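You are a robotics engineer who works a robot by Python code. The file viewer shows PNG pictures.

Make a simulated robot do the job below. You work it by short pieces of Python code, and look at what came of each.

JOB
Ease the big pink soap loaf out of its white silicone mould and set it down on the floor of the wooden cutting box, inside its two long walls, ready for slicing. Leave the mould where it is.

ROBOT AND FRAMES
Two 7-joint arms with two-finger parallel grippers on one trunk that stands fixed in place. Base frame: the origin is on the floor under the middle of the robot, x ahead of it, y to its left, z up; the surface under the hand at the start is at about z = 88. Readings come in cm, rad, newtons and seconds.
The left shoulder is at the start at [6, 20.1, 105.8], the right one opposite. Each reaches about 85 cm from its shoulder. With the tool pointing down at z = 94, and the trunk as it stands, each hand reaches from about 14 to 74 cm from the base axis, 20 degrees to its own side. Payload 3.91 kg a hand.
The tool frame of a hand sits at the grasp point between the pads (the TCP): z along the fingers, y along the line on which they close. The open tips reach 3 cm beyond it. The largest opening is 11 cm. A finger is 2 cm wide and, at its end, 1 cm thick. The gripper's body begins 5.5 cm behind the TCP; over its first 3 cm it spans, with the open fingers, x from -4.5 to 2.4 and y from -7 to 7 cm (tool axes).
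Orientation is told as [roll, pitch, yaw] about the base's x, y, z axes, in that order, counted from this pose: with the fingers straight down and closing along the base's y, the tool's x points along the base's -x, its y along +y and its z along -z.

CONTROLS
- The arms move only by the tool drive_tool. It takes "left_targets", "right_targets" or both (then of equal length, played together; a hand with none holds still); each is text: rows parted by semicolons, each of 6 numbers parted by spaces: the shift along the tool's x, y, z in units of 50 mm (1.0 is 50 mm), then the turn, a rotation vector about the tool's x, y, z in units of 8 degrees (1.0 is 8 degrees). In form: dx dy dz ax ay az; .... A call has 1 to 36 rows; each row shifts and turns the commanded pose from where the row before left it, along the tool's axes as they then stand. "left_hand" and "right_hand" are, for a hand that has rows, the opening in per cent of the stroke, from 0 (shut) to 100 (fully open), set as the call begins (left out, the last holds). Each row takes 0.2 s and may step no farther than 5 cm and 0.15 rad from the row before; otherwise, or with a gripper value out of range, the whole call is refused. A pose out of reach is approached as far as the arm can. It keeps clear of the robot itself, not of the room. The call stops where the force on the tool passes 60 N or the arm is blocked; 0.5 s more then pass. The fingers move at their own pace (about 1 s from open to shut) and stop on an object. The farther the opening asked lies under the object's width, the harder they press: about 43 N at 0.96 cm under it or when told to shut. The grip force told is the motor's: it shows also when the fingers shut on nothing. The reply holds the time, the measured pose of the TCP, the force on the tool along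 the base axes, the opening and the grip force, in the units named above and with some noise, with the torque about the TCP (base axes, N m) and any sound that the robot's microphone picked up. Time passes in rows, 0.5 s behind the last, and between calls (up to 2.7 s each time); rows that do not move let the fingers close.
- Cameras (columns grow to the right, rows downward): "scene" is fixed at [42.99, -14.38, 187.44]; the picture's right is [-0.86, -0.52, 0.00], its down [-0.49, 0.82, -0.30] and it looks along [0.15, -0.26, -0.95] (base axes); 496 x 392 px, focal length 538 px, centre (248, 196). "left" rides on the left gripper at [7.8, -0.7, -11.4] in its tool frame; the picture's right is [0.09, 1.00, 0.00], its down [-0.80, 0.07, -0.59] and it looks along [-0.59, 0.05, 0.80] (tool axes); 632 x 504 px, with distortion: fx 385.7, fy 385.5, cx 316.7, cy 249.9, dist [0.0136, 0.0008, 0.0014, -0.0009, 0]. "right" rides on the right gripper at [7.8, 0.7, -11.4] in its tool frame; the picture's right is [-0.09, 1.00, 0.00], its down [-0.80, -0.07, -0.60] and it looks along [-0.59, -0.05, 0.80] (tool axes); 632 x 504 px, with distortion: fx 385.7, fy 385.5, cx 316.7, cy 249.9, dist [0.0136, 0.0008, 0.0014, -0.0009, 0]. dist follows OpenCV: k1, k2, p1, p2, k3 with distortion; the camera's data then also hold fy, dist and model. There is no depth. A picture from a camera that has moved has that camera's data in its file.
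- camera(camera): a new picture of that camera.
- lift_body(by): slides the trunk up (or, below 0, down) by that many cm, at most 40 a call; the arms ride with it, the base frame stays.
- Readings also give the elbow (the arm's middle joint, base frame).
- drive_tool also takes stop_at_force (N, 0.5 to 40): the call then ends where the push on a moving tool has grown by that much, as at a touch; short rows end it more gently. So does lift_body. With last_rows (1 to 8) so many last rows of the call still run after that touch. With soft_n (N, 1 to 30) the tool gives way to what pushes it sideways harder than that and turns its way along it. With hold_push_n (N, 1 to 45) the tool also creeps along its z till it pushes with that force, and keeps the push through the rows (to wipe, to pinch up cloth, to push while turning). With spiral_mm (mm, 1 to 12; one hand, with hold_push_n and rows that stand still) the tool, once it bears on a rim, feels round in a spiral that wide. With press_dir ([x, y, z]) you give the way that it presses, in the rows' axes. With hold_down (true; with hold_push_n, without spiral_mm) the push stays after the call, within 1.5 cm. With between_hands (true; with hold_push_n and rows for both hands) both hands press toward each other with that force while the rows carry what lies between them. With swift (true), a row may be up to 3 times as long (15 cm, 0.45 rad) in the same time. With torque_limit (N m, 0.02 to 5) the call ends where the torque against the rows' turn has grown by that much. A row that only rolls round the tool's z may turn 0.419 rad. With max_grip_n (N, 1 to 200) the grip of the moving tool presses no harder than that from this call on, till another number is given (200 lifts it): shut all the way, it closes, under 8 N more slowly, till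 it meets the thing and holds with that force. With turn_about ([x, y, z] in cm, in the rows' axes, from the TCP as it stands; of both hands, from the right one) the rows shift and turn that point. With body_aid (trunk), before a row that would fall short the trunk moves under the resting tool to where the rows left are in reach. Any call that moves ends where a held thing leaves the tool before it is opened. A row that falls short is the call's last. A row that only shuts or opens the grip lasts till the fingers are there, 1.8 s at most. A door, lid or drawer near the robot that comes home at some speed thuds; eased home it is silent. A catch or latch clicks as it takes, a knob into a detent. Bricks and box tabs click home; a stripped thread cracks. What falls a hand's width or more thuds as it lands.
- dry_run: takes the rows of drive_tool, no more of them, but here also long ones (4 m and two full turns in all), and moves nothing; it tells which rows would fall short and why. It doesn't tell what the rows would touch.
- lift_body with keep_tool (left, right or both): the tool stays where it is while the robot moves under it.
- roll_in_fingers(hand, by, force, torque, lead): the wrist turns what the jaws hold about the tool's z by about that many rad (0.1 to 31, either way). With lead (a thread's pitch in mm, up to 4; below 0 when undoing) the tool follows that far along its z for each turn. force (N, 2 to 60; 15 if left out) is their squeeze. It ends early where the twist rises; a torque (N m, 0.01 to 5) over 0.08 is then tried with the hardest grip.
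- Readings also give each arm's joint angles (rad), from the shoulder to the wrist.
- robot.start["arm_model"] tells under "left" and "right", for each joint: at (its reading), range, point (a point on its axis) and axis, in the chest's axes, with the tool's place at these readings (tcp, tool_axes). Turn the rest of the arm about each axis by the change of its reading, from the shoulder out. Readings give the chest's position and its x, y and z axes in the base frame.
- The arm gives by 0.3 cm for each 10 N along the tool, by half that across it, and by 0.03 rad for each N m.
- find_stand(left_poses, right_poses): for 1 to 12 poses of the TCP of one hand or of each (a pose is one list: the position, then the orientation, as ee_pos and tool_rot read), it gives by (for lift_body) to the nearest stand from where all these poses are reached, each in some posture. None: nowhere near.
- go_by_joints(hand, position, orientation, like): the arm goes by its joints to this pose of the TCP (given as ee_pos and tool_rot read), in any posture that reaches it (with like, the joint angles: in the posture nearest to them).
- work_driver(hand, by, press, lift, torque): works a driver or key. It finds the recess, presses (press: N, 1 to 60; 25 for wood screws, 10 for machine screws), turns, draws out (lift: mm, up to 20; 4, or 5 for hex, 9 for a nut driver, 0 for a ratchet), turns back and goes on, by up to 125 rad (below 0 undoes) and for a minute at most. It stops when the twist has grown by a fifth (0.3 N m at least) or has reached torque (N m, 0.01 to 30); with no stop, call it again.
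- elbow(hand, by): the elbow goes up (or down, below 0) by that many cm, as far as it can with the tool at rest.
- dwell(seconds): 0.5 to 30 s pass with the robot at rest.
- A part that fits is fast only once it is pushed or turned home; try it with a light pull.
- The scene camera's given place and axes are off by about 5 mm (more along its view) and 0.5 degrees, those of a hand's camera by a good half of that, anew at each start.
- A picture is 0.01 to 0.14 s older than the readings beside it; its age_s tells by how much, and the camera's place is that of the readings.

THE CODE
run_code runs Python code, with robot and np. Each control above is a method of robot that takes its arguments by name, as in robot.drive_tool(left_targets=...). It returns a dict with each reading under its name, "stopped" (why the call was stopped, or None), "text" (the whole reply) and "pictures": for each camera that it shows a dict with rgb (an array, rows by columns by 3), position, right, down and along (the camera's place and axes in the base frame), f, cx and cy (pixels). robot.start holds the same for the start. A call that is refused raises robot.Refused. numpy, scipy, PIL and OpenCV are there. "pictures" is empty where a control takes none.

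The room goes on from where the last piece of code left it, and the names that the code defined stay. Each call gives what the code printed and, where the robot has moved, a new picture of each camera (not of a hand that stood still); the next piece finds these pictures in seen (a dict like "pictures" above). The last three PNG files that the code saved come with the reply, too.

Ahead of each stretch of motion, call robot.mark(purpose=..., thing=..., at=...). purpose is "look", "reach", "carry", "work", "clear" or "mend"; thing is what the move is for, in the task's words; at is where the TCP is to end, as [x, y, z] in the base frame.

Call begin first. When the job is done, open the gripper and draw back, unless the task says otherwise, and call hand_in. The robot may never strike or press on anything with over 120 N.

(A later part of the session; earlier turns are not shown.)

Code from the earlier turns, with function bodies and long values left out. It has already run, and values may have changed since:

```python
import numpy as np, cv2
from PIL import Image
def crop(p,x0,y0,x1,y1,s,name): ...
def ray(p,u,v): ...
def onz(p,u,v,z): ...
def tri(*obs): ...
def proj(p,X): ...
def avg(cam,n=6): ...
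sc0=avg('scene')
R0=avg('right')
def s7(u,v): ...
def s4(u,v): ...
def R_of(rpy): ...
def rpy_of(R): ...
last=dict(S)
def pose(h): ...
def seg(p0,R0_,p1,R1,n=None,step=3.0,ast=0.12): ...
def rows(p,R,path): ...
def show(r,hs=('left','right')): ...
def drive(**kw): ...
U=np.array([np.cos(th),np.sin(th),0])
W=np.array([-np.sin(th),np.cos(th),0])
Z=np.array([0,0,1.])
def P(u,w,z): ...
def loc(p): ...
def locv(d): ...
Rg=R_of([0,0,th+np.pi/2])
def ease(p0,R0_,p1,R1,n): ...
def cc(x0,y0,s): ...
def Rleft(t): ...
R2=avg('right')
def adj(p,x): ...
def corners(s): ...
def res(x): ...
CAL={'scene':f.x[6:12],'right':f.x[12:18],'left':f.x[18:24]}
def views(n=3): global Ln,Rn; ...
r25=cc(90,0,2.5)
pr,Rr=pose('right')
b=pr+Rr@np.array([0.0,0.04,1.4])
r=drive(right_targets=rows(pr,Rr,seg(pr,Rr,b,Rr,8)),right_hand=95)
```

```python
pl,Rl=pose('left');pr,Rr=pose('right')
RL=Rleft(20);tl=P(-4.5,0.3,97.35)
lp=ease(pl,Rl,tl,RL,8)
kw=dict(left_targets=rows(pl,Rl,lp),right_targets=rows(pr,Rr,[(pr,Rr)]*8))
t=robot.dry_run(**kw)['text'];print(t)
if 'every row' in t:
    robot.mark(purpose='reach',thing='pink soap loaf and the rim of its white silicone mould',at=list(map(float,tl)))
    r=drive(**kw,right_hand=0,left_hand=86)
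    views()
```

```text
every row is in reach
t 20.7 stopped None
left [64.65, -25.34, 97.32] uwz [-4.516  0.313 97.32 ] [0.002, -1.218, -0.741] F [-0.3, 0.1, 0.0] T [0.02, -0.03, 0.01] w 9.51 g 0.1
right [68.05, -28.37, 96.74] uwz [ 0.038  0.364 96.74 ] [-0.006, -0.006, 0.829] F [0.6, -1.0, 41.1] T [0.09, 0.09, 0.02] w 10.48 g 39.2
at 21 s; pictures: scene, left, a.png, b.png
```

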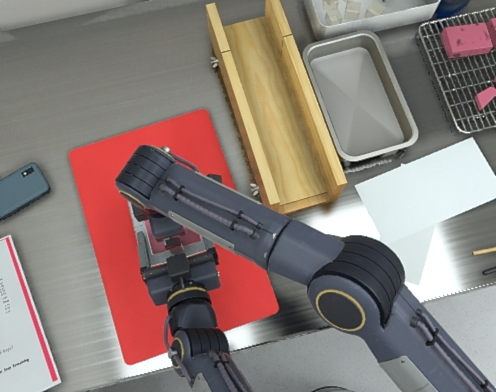

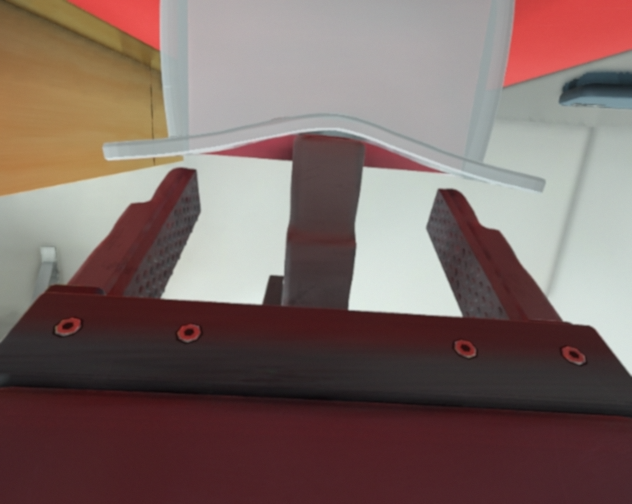

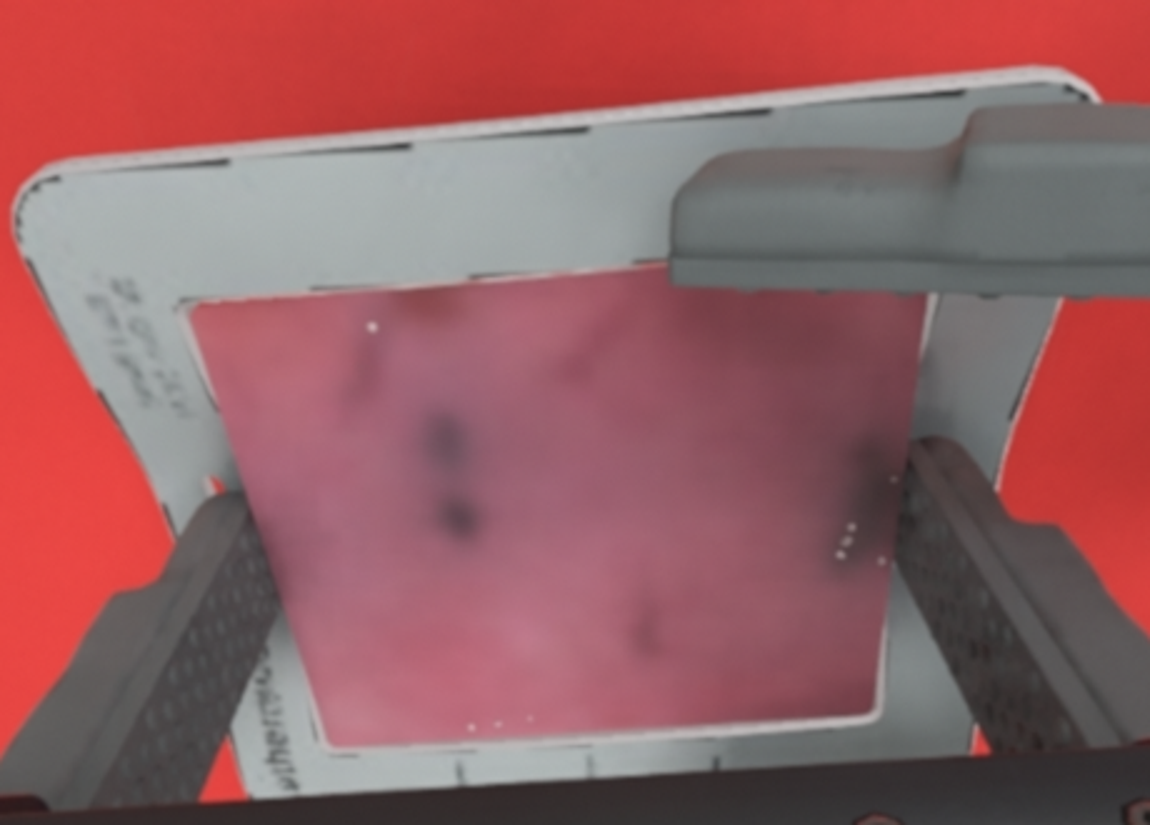

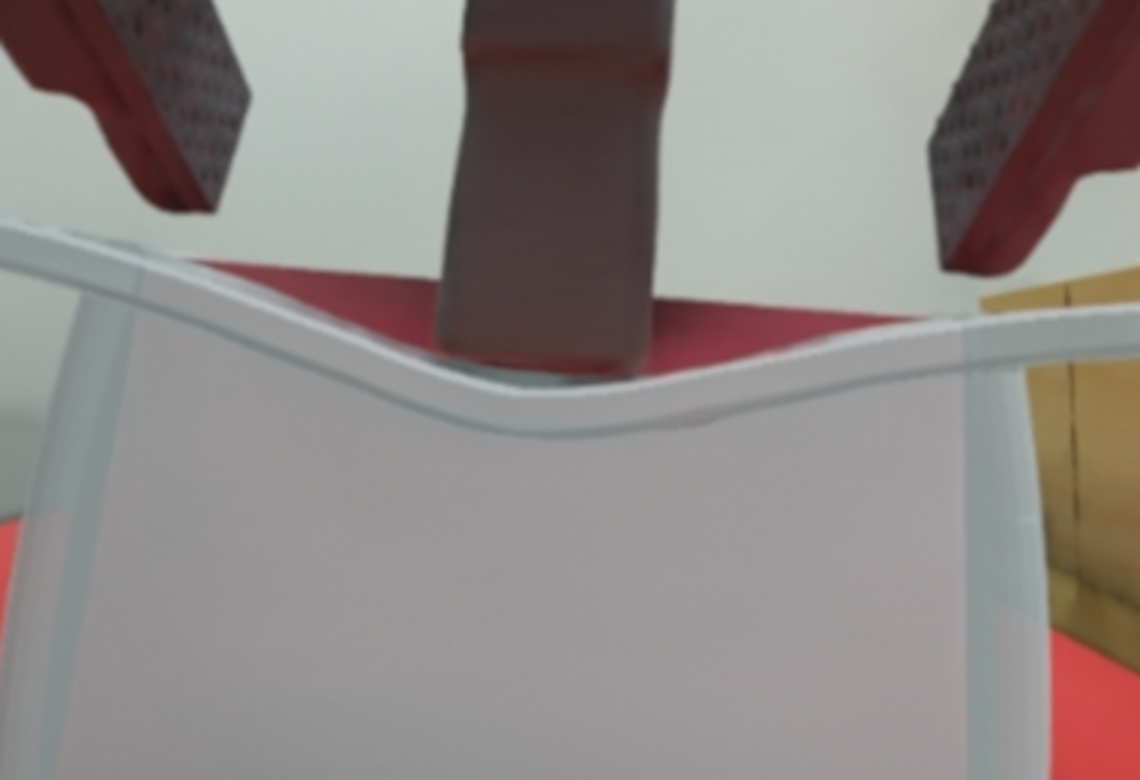

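```python
pr,Rr=pose('right');pl,Rl=pose('left')
qr=adj(Rn,CAL['right']);ql=adj(Ln,CAL['left'])
def lb(u,v):return 509-((u+.5)/3-.5),259-((v+.5)/3-.5)
def onu(p,uv,u):
    o,d=ray(p,*uv);t=(u-loc(o)[0])/(d@U);return loc(o+t*d)
print('soap top edge',onu(ql,lb(430,280),-5.1),onu(ql,lb(660,298),-5.1))
print('tip',onu(ql,lb(450,350),-5.5),onu(ql,lb(630,375),-5.5))
print('soap sides',onu(ql,lb(132,330),-5.1),onu(ql,lb(52,770),-5.1),onu(ql,lb(965,380),-5.1),onu(ql,lb(970,770),-5.1))
for z in(94.4,94.6):
  for uv in [(190,305),(328,745),(875,710),(245,493),(280,600),(910,450),(893,560)]:
    x=onz(qr,*r25(*uv),z);print(z,uv,Rr.T@(x-pr))
crop(Rn,150,160,240,270,9,'a.png');crop(Rn,410,140,500,250,9,'b.png')
Image.fromarray(np.clip(255*(Ln['rgb'][90:200,250:410][::-1,::-1]/255.)**.7,0,255).astype(np.uint8)).resize((1120,770),Image.BICUBIC).save('c.png')
```

```text
soap top edge [-5.1    1.539 94.455] [-5.1   -0.868 94.46 ]
tip [-5.5    1.197 93.768] [-5.5   -0.602 93.673]
soap sides [-5.1    4.579 93.708] [-5.1    4.562 89.705] [-5.1   -3.972 93.899] [-5.1   -3.954 90.454]
94.4 (190, 305) [ 4.39  -4.98   2.344]
94.4 (328, 745) [-4.079 -5.079  2.395]
94.4 (875, 710) [-4.004  5.245  2.333]
94.4 (245, 493) [ 1.422 -5.082  2.362]
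94.4 (280, 600) [-0.656 -5.086  2.375]
94.4 (910, 450) [1.305 5.241 2.301]
94.4 (893, 560) [-0.689  5.208  2.313]
94.6 (190, 305) [ 4.449 -4.895  2.143]
94.6 (328, 745) [-3.894 -4.992  2.193]
94.6 (875, 710) [-3.82   5.178  2.132]
94.6 (245, 493) [ 1.525 -4.995  2.161]
94.6 (280, 600) [-0.522 -5.     2.173]
94.6 (910, 450) [1.41  5.174 2.101]
94.6 (893, 560) [-0.555  5.141  2.113]
at 21 s; pictures: a.png, b.png, c.png
```

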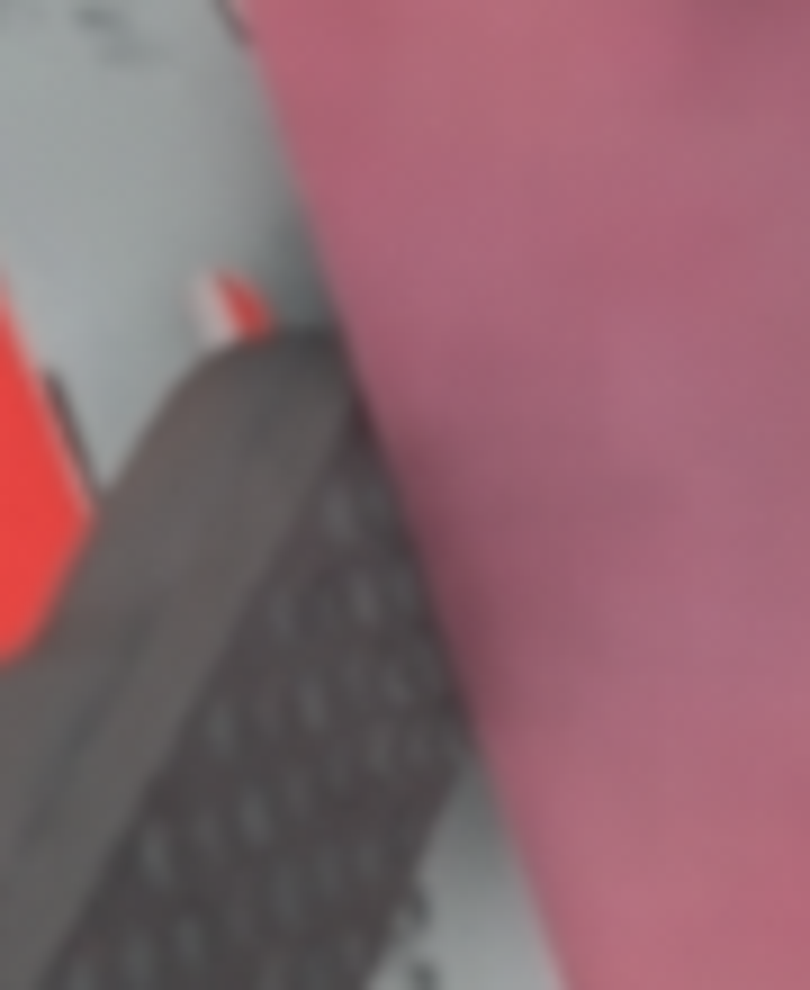

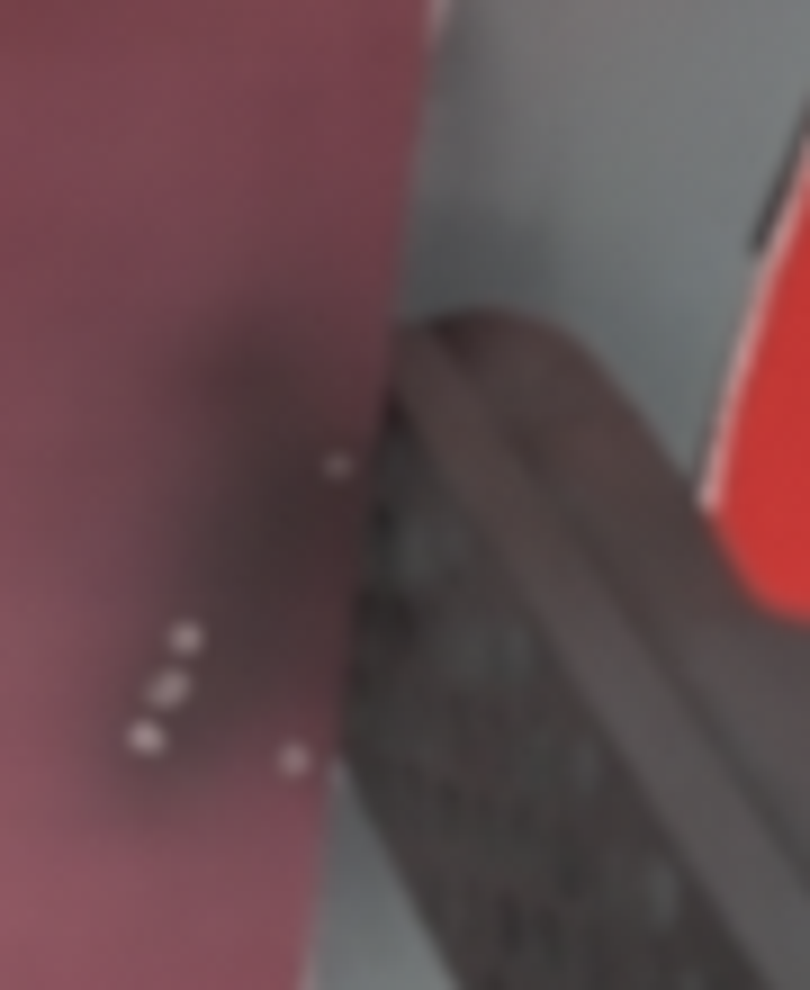

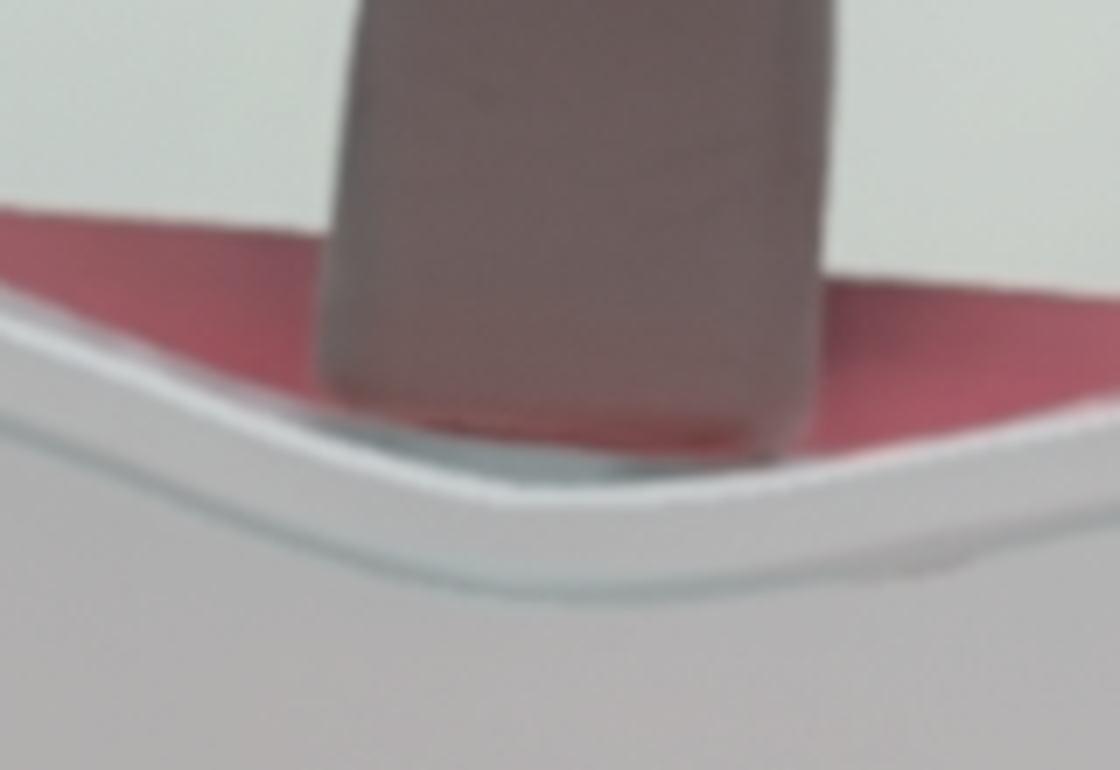

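```python
pr,Rr=pose('right')
robot.mark(purpose='work',thing='pink soap loaf',at=list(map(float,pr+2.5*Z)))
r=drive(right_targets=rows(pr,Rr,seg(pr,Rr,pr+1.2*Z,Rr,6)))
views()
```

```text
t 22.2 stopped None
left [64.74, -25.3, 97.22] uwz [-4.476  0.403 97.22 ] [0.002, -1.218, -0.741] F [-0.4, -0.6, 1.0] T [0.02, 0.0, 0.02] w 9.51 g 0.1
right [68.04, -28.29, 96.96] uwz [-0.023  0.417 96.96 ] [-0.003, -0.005, 0.831] F [0.6, -1.1, 24.9] T [0.02, -0.01, 0.04] w 10.48 g 39.2
at 22 s; pictures: scene, a.png, b.png
```

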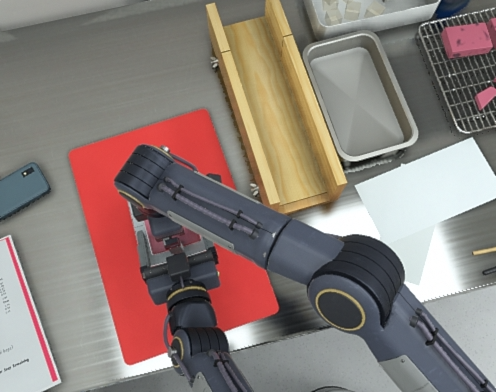

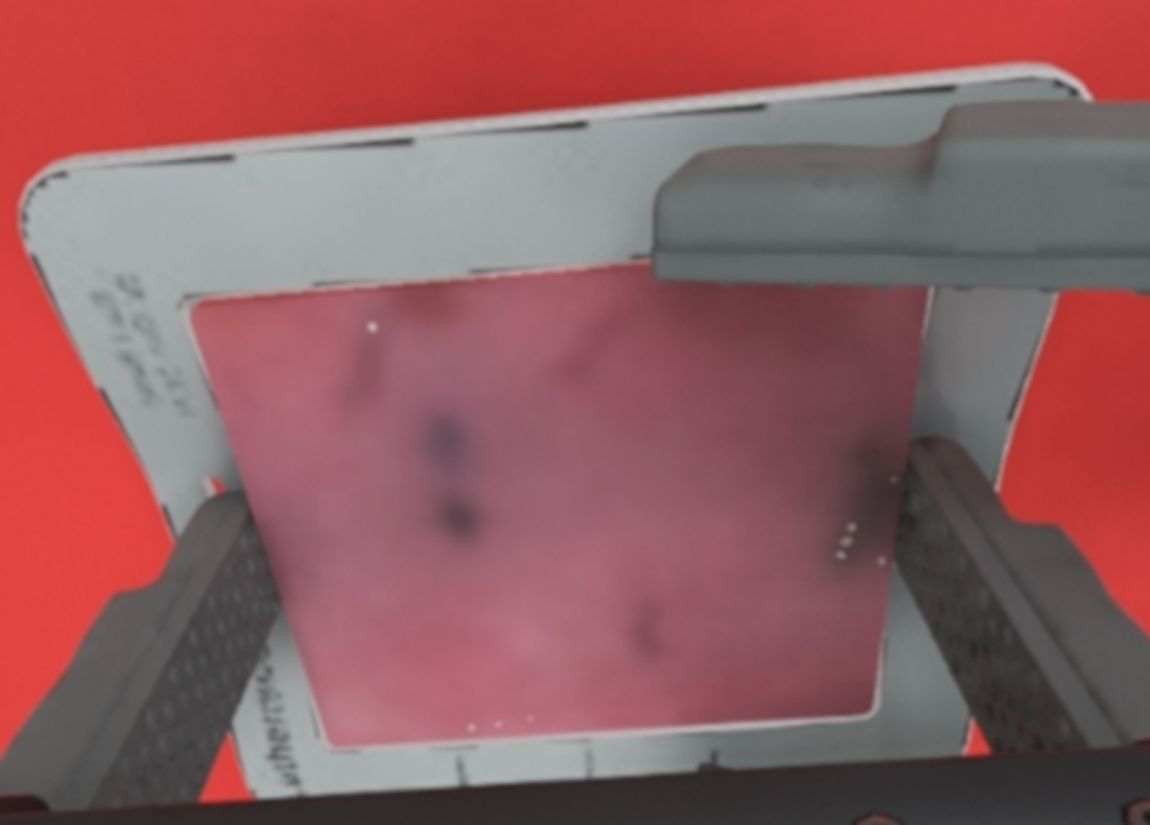

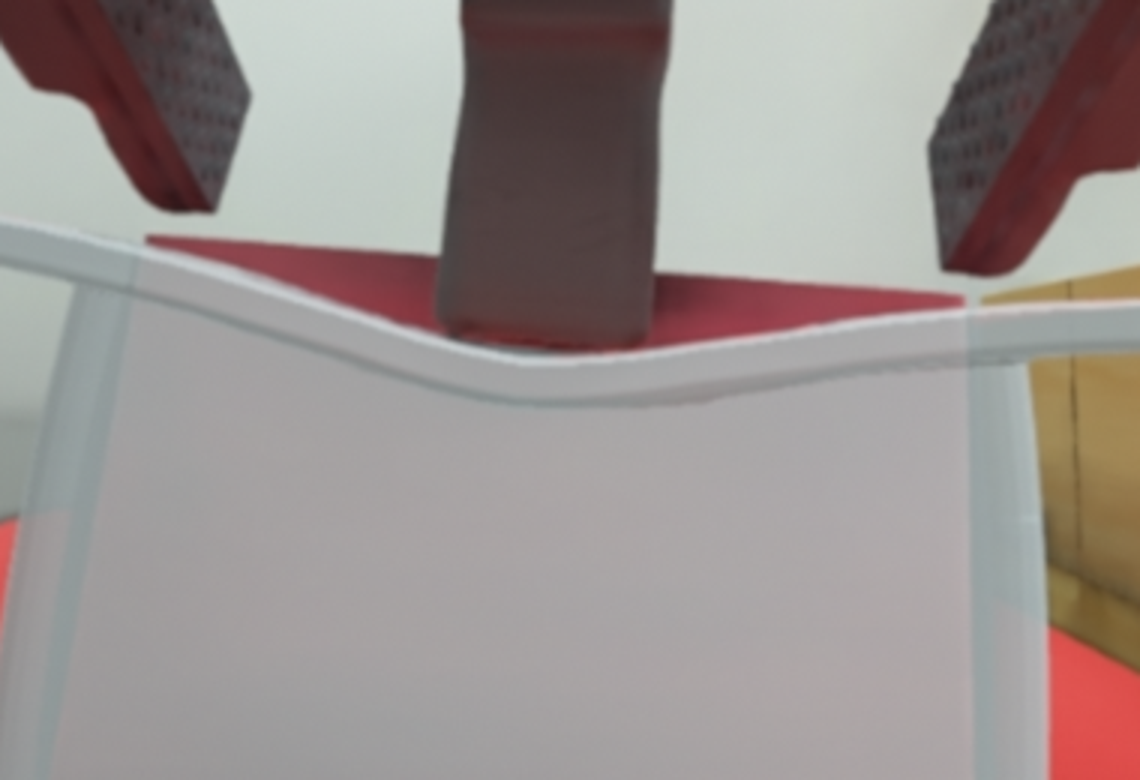

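```python
pr,Rr=pose('right')
robot.mark(purpose='work',thing='pink soap loaf',at=list(map(float,pr+2.0*Z)))
r=drive(right_targets=rows(pr,Rr,seg(pr,Rr,pr+3.0*Z,Rr,10)))
views()
```

```text
t 25.3 stopped None
left [64.77, -25.44, 97.25] uwz [-4.36  0.32 97.25] [0.002, -1.216, -0.741] F [0.0, -0.1, 0.0] T [0.0, -0.01, -0.01] w 9.51 g 0.1
right [67.76, -28.32, 98.56] uwz [-0.21   0.206 98.56 ] [0.002, 0.002, 0.831] F [0.5, -0.8, -5.2] T [-0.06, -0.03, 0.01] w 10.47 g 39.6
at 25 s; pictures: scene, right, a.png, b.png
```

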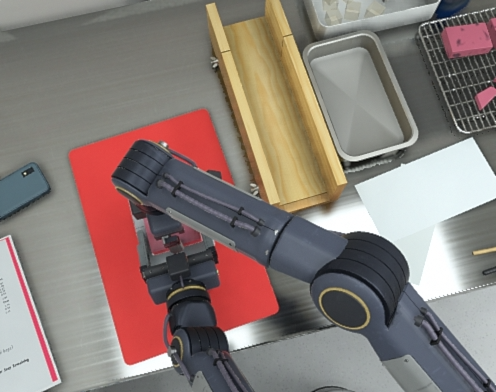

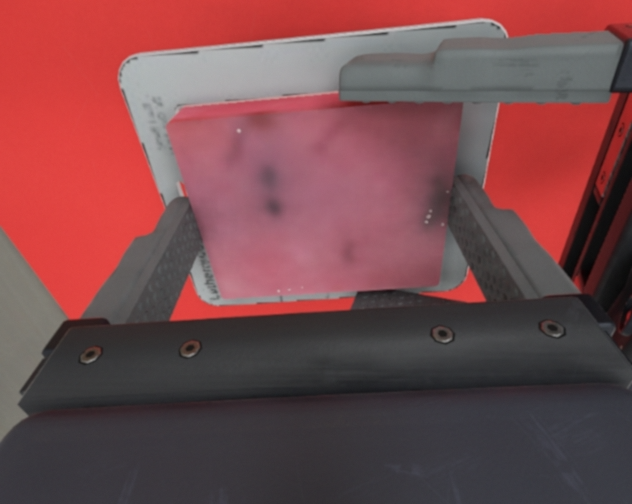

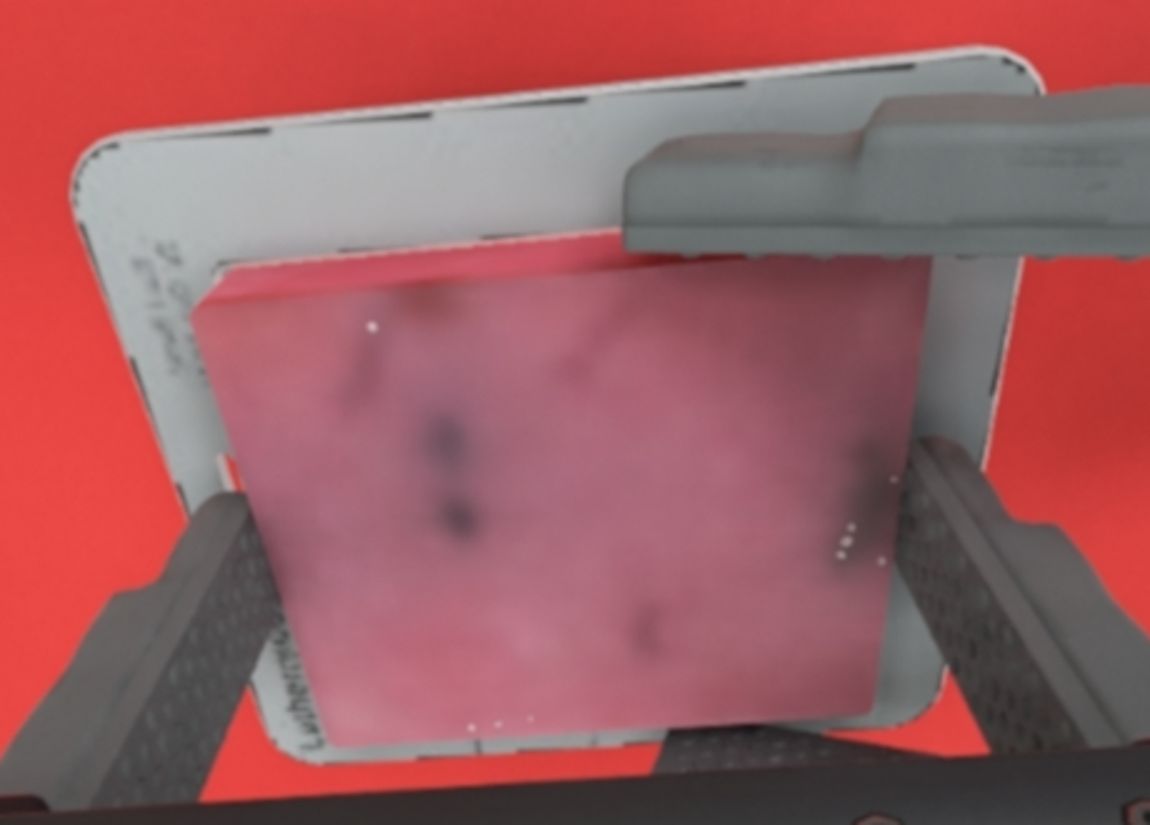

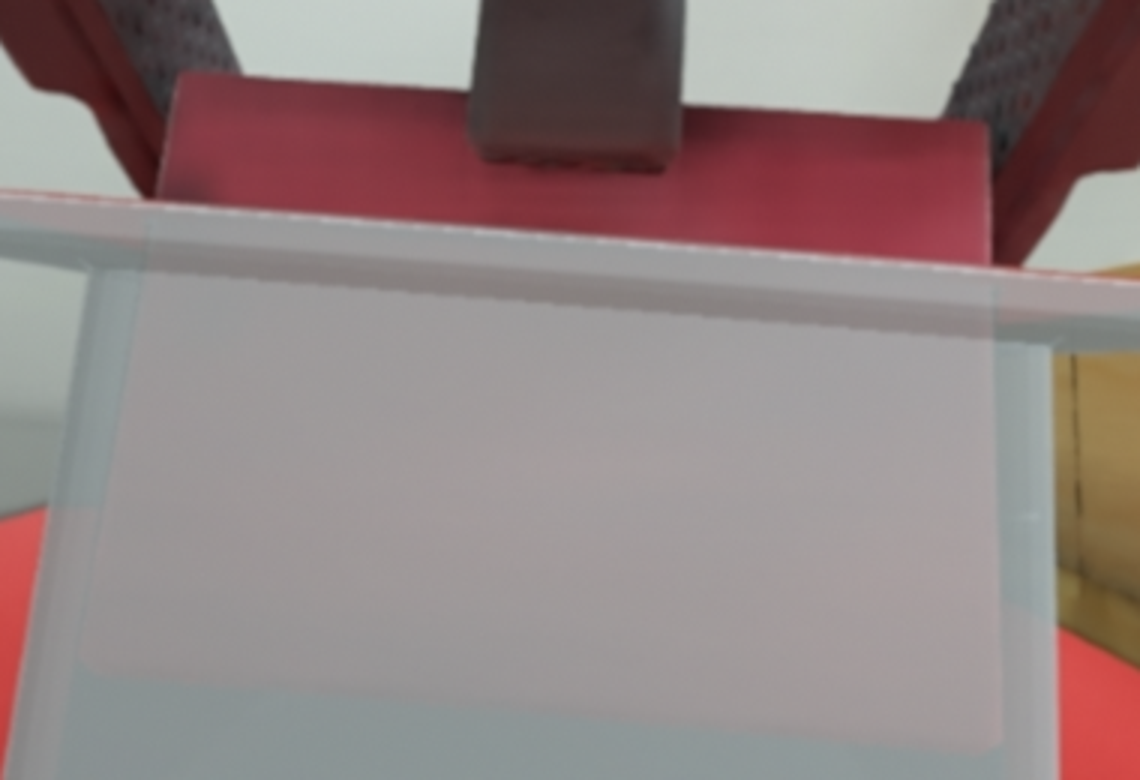

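```python
ql=adj(Ln,CAL['left']);print('top',onu(ql,lb(178,73),-5.4),onu(ql,lb(988,122),-5.4),'bottom',onu(ql,lb(85,672),-5.4),onu(ql,lb(1000,752),-5.4))
Rgrip=Rn
pr,Rr=pose('right')
b=pr.copy();b[2]=110.2
path=seg(pr,Rr,pr+5*Z,Rr,9)+ease(pr+5*Z,Rr,b,Rr,6)
t=robot.dry_run(right_targets=rows(pr,Rr,path))['text'];print(t)
if 'every row' in t:
    robot.mark(purpose='carry',thing='pink soap loaf',at=list(map(float,b)))
    r=drive(right_targets=rows(pr,Rr,path))
    views()
s_=adj(sc0,CAL['scene']);r_=adj(R0,CAL['right']);r4=cc(170,130,4)
for n,a,c in [('L top out',(318,818),(957,672)),('L top in',(359,808),(906,640)),('R top in',(588,742),(552,414)),('R top out',(628,732),(492,377)),('floor R',(548,768),(560,299)),('floor R low',(552,803),(561,232))]:
    x,e=tri((s_,*s4(*a)),(r_,*r4(*c)));print(n,loc(x),np.round(e,2))
for n,q in [('L far in',(99,11)),('slotL',(162,203)),('slotR',(373,148))]:print(n,loc(onz(s_,*s4(*q),99.2)))
```

```text
top [-5.4    4.4   96.402] [-5.4   -4.025 96.498] bottom [-5.4    4.238 90.746] [-5.4   -4.003 90.832]
every row is in reach
t 29.3 stopped None
left [64.77, -25.43, 97.23] uwz [-4.367  0.328 97.23 ] [0.0, -1.217, -0.741] F [-0.1, 0.1, 0.2] T [-0.01, -0.01, 0.03] w 9.51 g 0.0
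right [67.97, -28.33, 110.24] uwz [ -0.048   0.34  110.24 ] [0.004, 0.002, 0.833] F [0.0, 1.2, -6.1] T [-0.04, -0.01, 0.0] w 10.47 g 39.1
L top out [ -3.549 -16.892  98.341] [0.01 0.01]
L top in [ -3.646 -18.7    98.479] [0.01 0.01]
R top in [ -3.64  -29.119  98.358] [0.05 0.05]
R top out [ -3.835 -30.809  98.766] [0.07 0.07]
floor R [ -2.719 -28.548  91.808] [0.24 0.24]
floor R low [ -3.493 -28.854  89.363] [0.04 0.04]
L far in [ 37.943 -18.635  99.2  ]
slotL [ 26.902 -18.64   99.2  ]
slotR [ 26.924 -28.978  99.2  ]
at 29 s; pictures: scene, right, a.png, b.png
```

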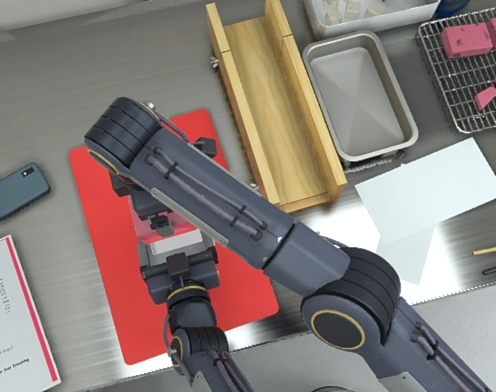

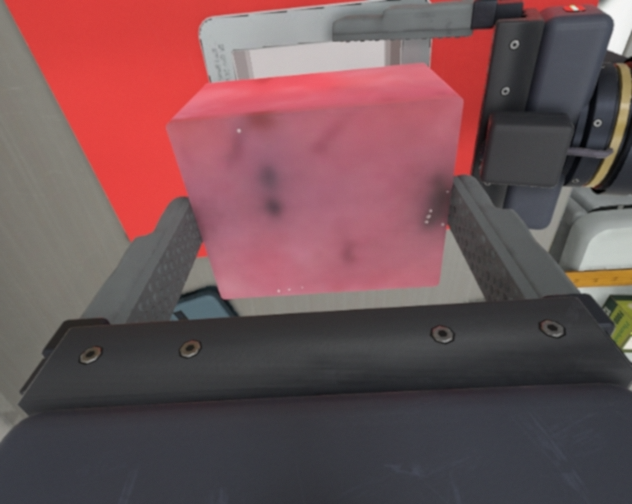

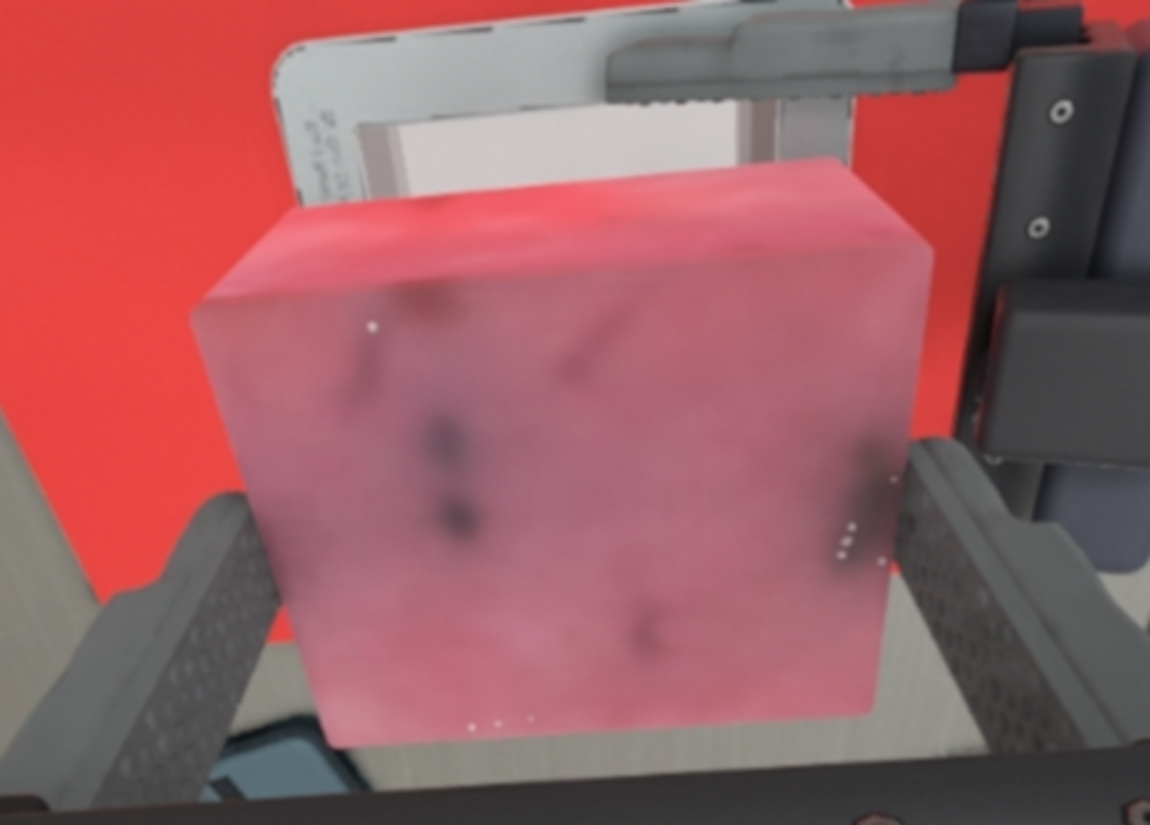

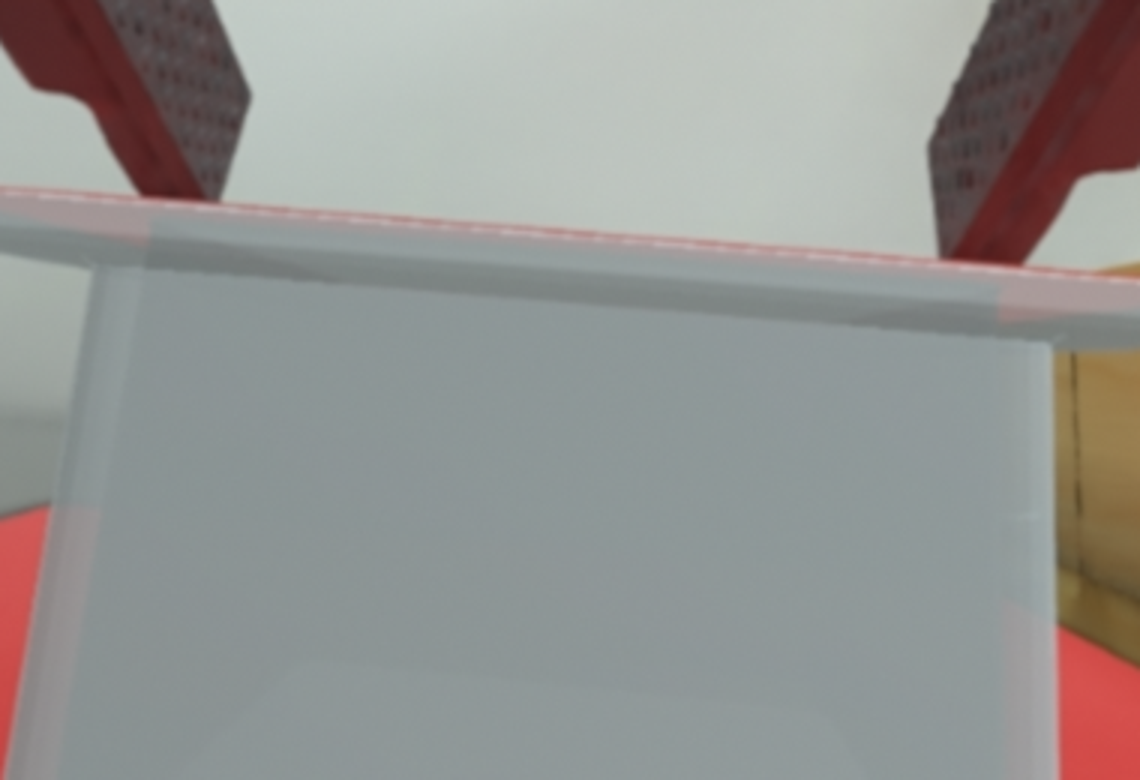

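```python
pl,Rl=pose('left');pr,Rr=pose('right')
tr=P(9.5,-23.75,109.3);tl=P(-19,2,104)
n=14
rp=ease(pr,Rr,tr,Rg,n)
lp=ease(pl,Rl,tl,Rl,n)
kw=dict(left_targets=rows(pl,Rl,lp),right_targets=rows(pr,Rr,rp))
t=robot.dry_run(**kw)['text'];print(t)
if 'every row' in t:
    robot.mark(purpose='carry',thing='pink soap loaf',at=list(map(float,tr)))
    r=drive(**kw)
    Rn=avg('right');scn=avg('scene')
    crop(Rn,0,0,632,330,2,'a.png');crop(scn,190,0,370,240,4,'b.png')
```

```text
every row is in reach
t 32.9 stopped None
left [55.21, -14.49, 103.94] uwz [-18.802   1.973 103.94 ] [0.001, -1.217, -0.742] F [-0.9, 0.5, -1.0] T [0.0, 0.0, 0.04] w 9.51 g 0.1
right [58.56, -52.48, 109.33] uwz [  9.266 -23.847 109.33 ] [0.004, 0.002, 0.833] F [-0.1, 0.1, -6.0] T [-0.01, -0.03, 0.01] w 10.47 g 39.1
at 33 s; pictures: scene, right, left, a.png, b.png
```

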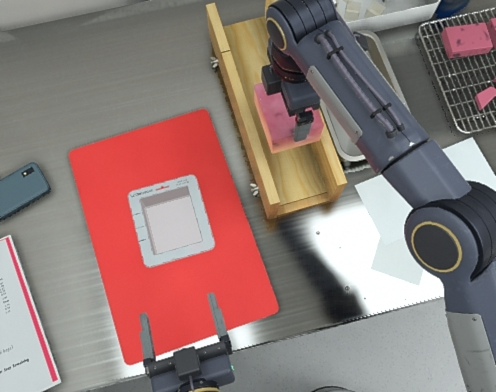

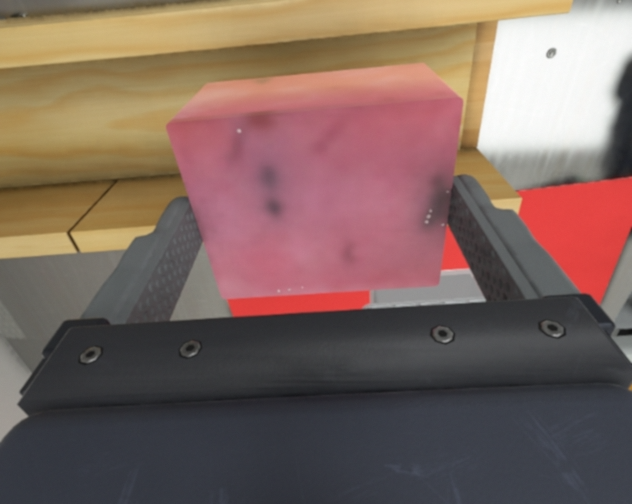

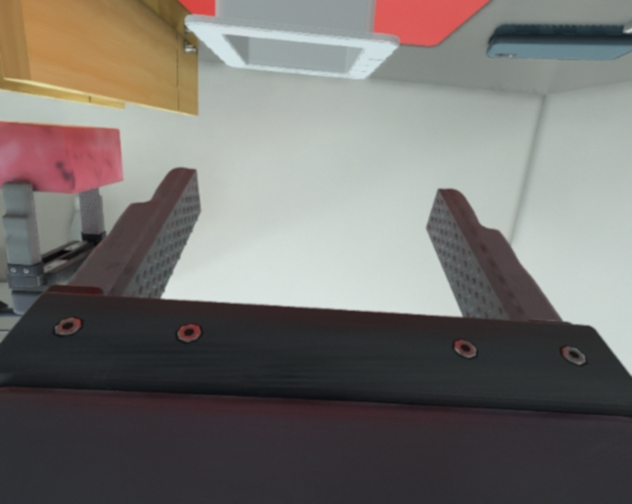

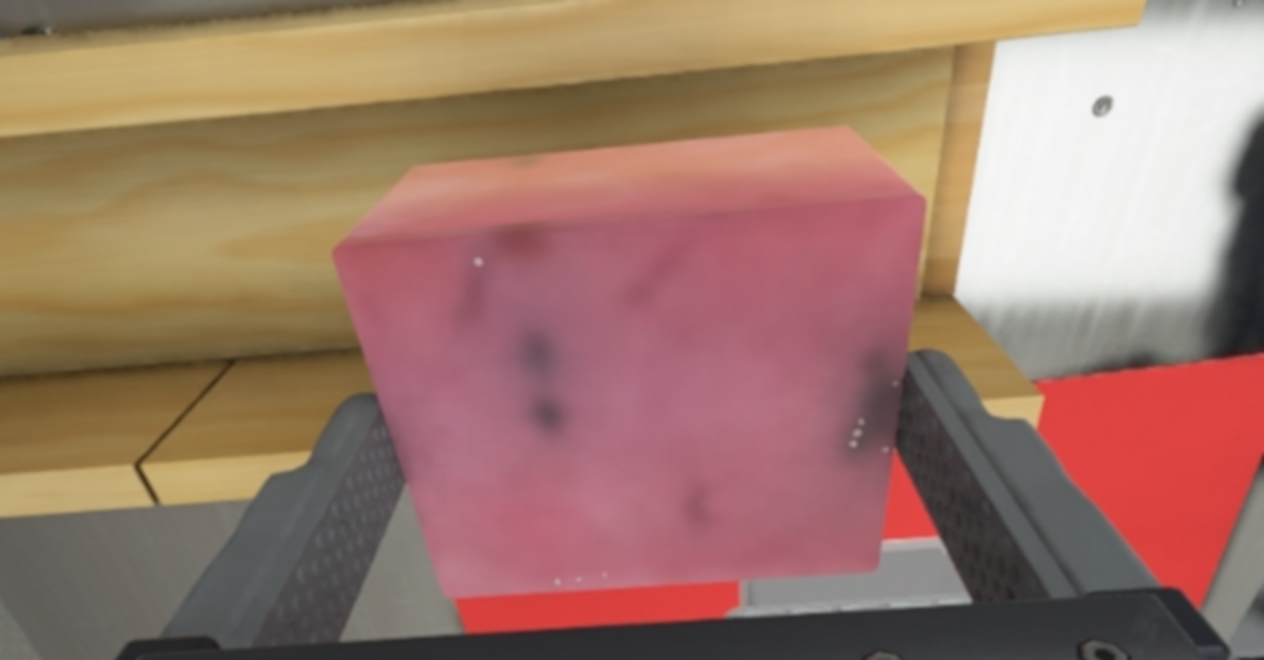

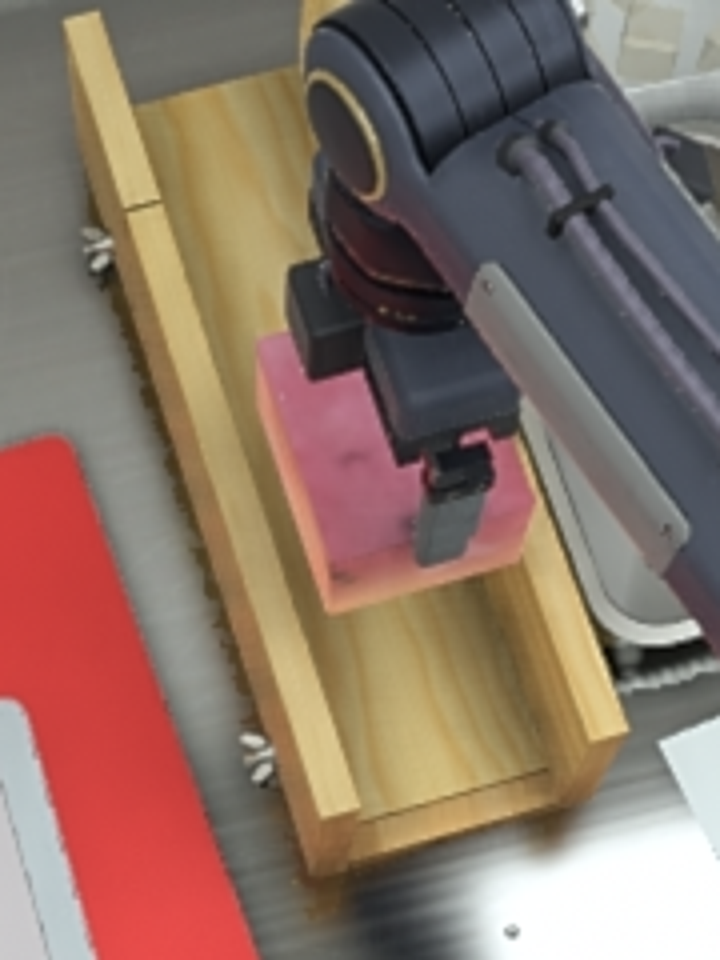

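```python
q=adj(Rn,CAL['right']);r2=cc(0,0,2);pr,Rr=pose('right')
for n,o in [('L in near',[(s_,*s4(359,808)),(r_,*r4(906,640)),(q,*r2(1043,396))]),('R in near',[(s_,*s4(588,742)),(r_,*r4(552,414)),(q,*r2(1141,25))]),('slot',[(s_,*s4(162,203)),(q,*r2(137,465))]),('floor line L',[(r_,*r4(812,472)),(q,*r2(920,298))]),('floor end L',[(r_,*r4(853,432)),(q,*r2(954,296))])]:
    x,e=tri(*o);print(n,loc(x),np.round(e,2))
for z in(98.5,99.):
    print(z,[loc(onz(q,*r2(*uv),z)) for uv in[(0,137),(600,79),(1141,25),(137,465),(1043,396)]])
def onw(p,uv,w):
    o,d=ray(p,*uv);t=(w-loc(o)[1])/(d@W);return loc(o+t*d)
print('floor',[onw(q,r2(*uv),-18.7) for uv in[(0,378),(235,360),(350,350),(940,297)]])
print('soap bottom',[loc(onz(q,*r2(*uv),pr[2]-7.95)) for uv in[(414,166),(850,126)]])
print('soap top',[loc(onz(q,*r2(*uv),pr[2]-2.3)) for uv in[(332,246),(925,196),(879,570),(443,598)]])
```

```text
L in near [ -3.54  -18.635  98.307] [0.11 0.06 0.09]
R in near [ -3.582 -29.054  98.26 ] [0.11 0.05 0.12]
slot [ 27.27  -18.721  98.401] [0.11 0.11]
floor line L [ -1.924 -18.8    89.982] [0.01 0.01]
floor end L [ -3.473 -18.575  89.56 ] [0.01 0.01]
98.5 [array([ 25.707, -29.056,  98.5  ]), array([  9.876, -29.054,  98.5  ]), array([ -3.414, -28.976,  98.5  ]), array([ 27.046, -18.791,  98.5  ]), array([ -3.341, -18.722,  98.5  ])]
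99.0 [array([ 25.325, -29.121,  99.   ]), array([  9.851, -29.119,  99.   ]), array([ -3.14 , -29.043,  99.   ]), array([ 26.634, -19.087,  99.   ]), array([ -3.068, -19.02 ,  99.   ])]
floor [array([ 37.761, -18.7  ,  90.036]), array([ 27.212, -18.7  ,  90.184]), array([ 22.178, -18.7  ,  90.14 ]), array([ -2.791, -18.7  ,  89.855])]
soap bottom [array([ 14.293, -28.023, 101.38 ]), array([  4.154, -27.97 , 101.38 ])]
soap top [array([ 14.451, -27.999, 107.03 ]), array([  4.149, -27.92 , 107.03 ]), array([  4.11 , -19.431, 107.03 ]), array([ 14.517, -19.474, 107.03 ])]
at 33 s; pictures: none, as the robot has not moved
```

```python
pr,Rr=pose('right')
a=pr-0.13*W;a[2]=99.0;b=a.copy();b[2]=97.6
robot.mark(purpose='carry',thing='pink soap loaf',at=[float(a[0]),float(a[1]),98.0])
r=drive(right_targets=rows(pr,Rr,ease(pr,Rr,a,Rg,9)))
pr,Rr=pose('right')
if r['stopped'] is None and r['right_contact_force'][2]<-3:
    b=pr.copy();b[2]=97.6
    r=drive(right_targets=rows(pr,Rr,seg(pr,Rr,b,Rr,8)),stop_at_force=6)
views()
```

```text
t 35.2 stopped None
left [55.21, -14.5, 103.95] uwz [-18.795   1.965 103.95 ] [0.001, -1.217, -0.742] F [-0.1, -0.3, -0.4] T [0.01, 0.01, -0.02] w 9.51 g 0.1
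right [58.56, -52.54, 99.15] uwz [  9.307 -23.891  99.15 ] [-0.005, -0.005, 0.831] F [0.2, -0.7, -5.3] T [-0.02, 0.0, 0.0] w 10.47 g 39.6
t 37.2 stopped stopped in row 8 (right hand): the force on the tool changed by as much as was asked; the commanded pose now lies on the row's line, as far along as the tool got
left [55.22, -14.5, 103.92] uwz [-18.788   1.972 103.92 ] [0.001, -1.217, -0.742] F [-0.1, -0.5, 0.2] T [-0.02, -0.01, -0.01] w 9.51 g 0.0
right [58.59, -52.5, 98.28] uwz [  9.302 -23.842  98.28 ] [-0.005, -0.005, 0.831] F [0.3, -0.8, -4.2] T [0.05, 0.07, 0.01] w 10.47 g 38.7
at 37 s; pictures: scene, right, a.png, b.png
```

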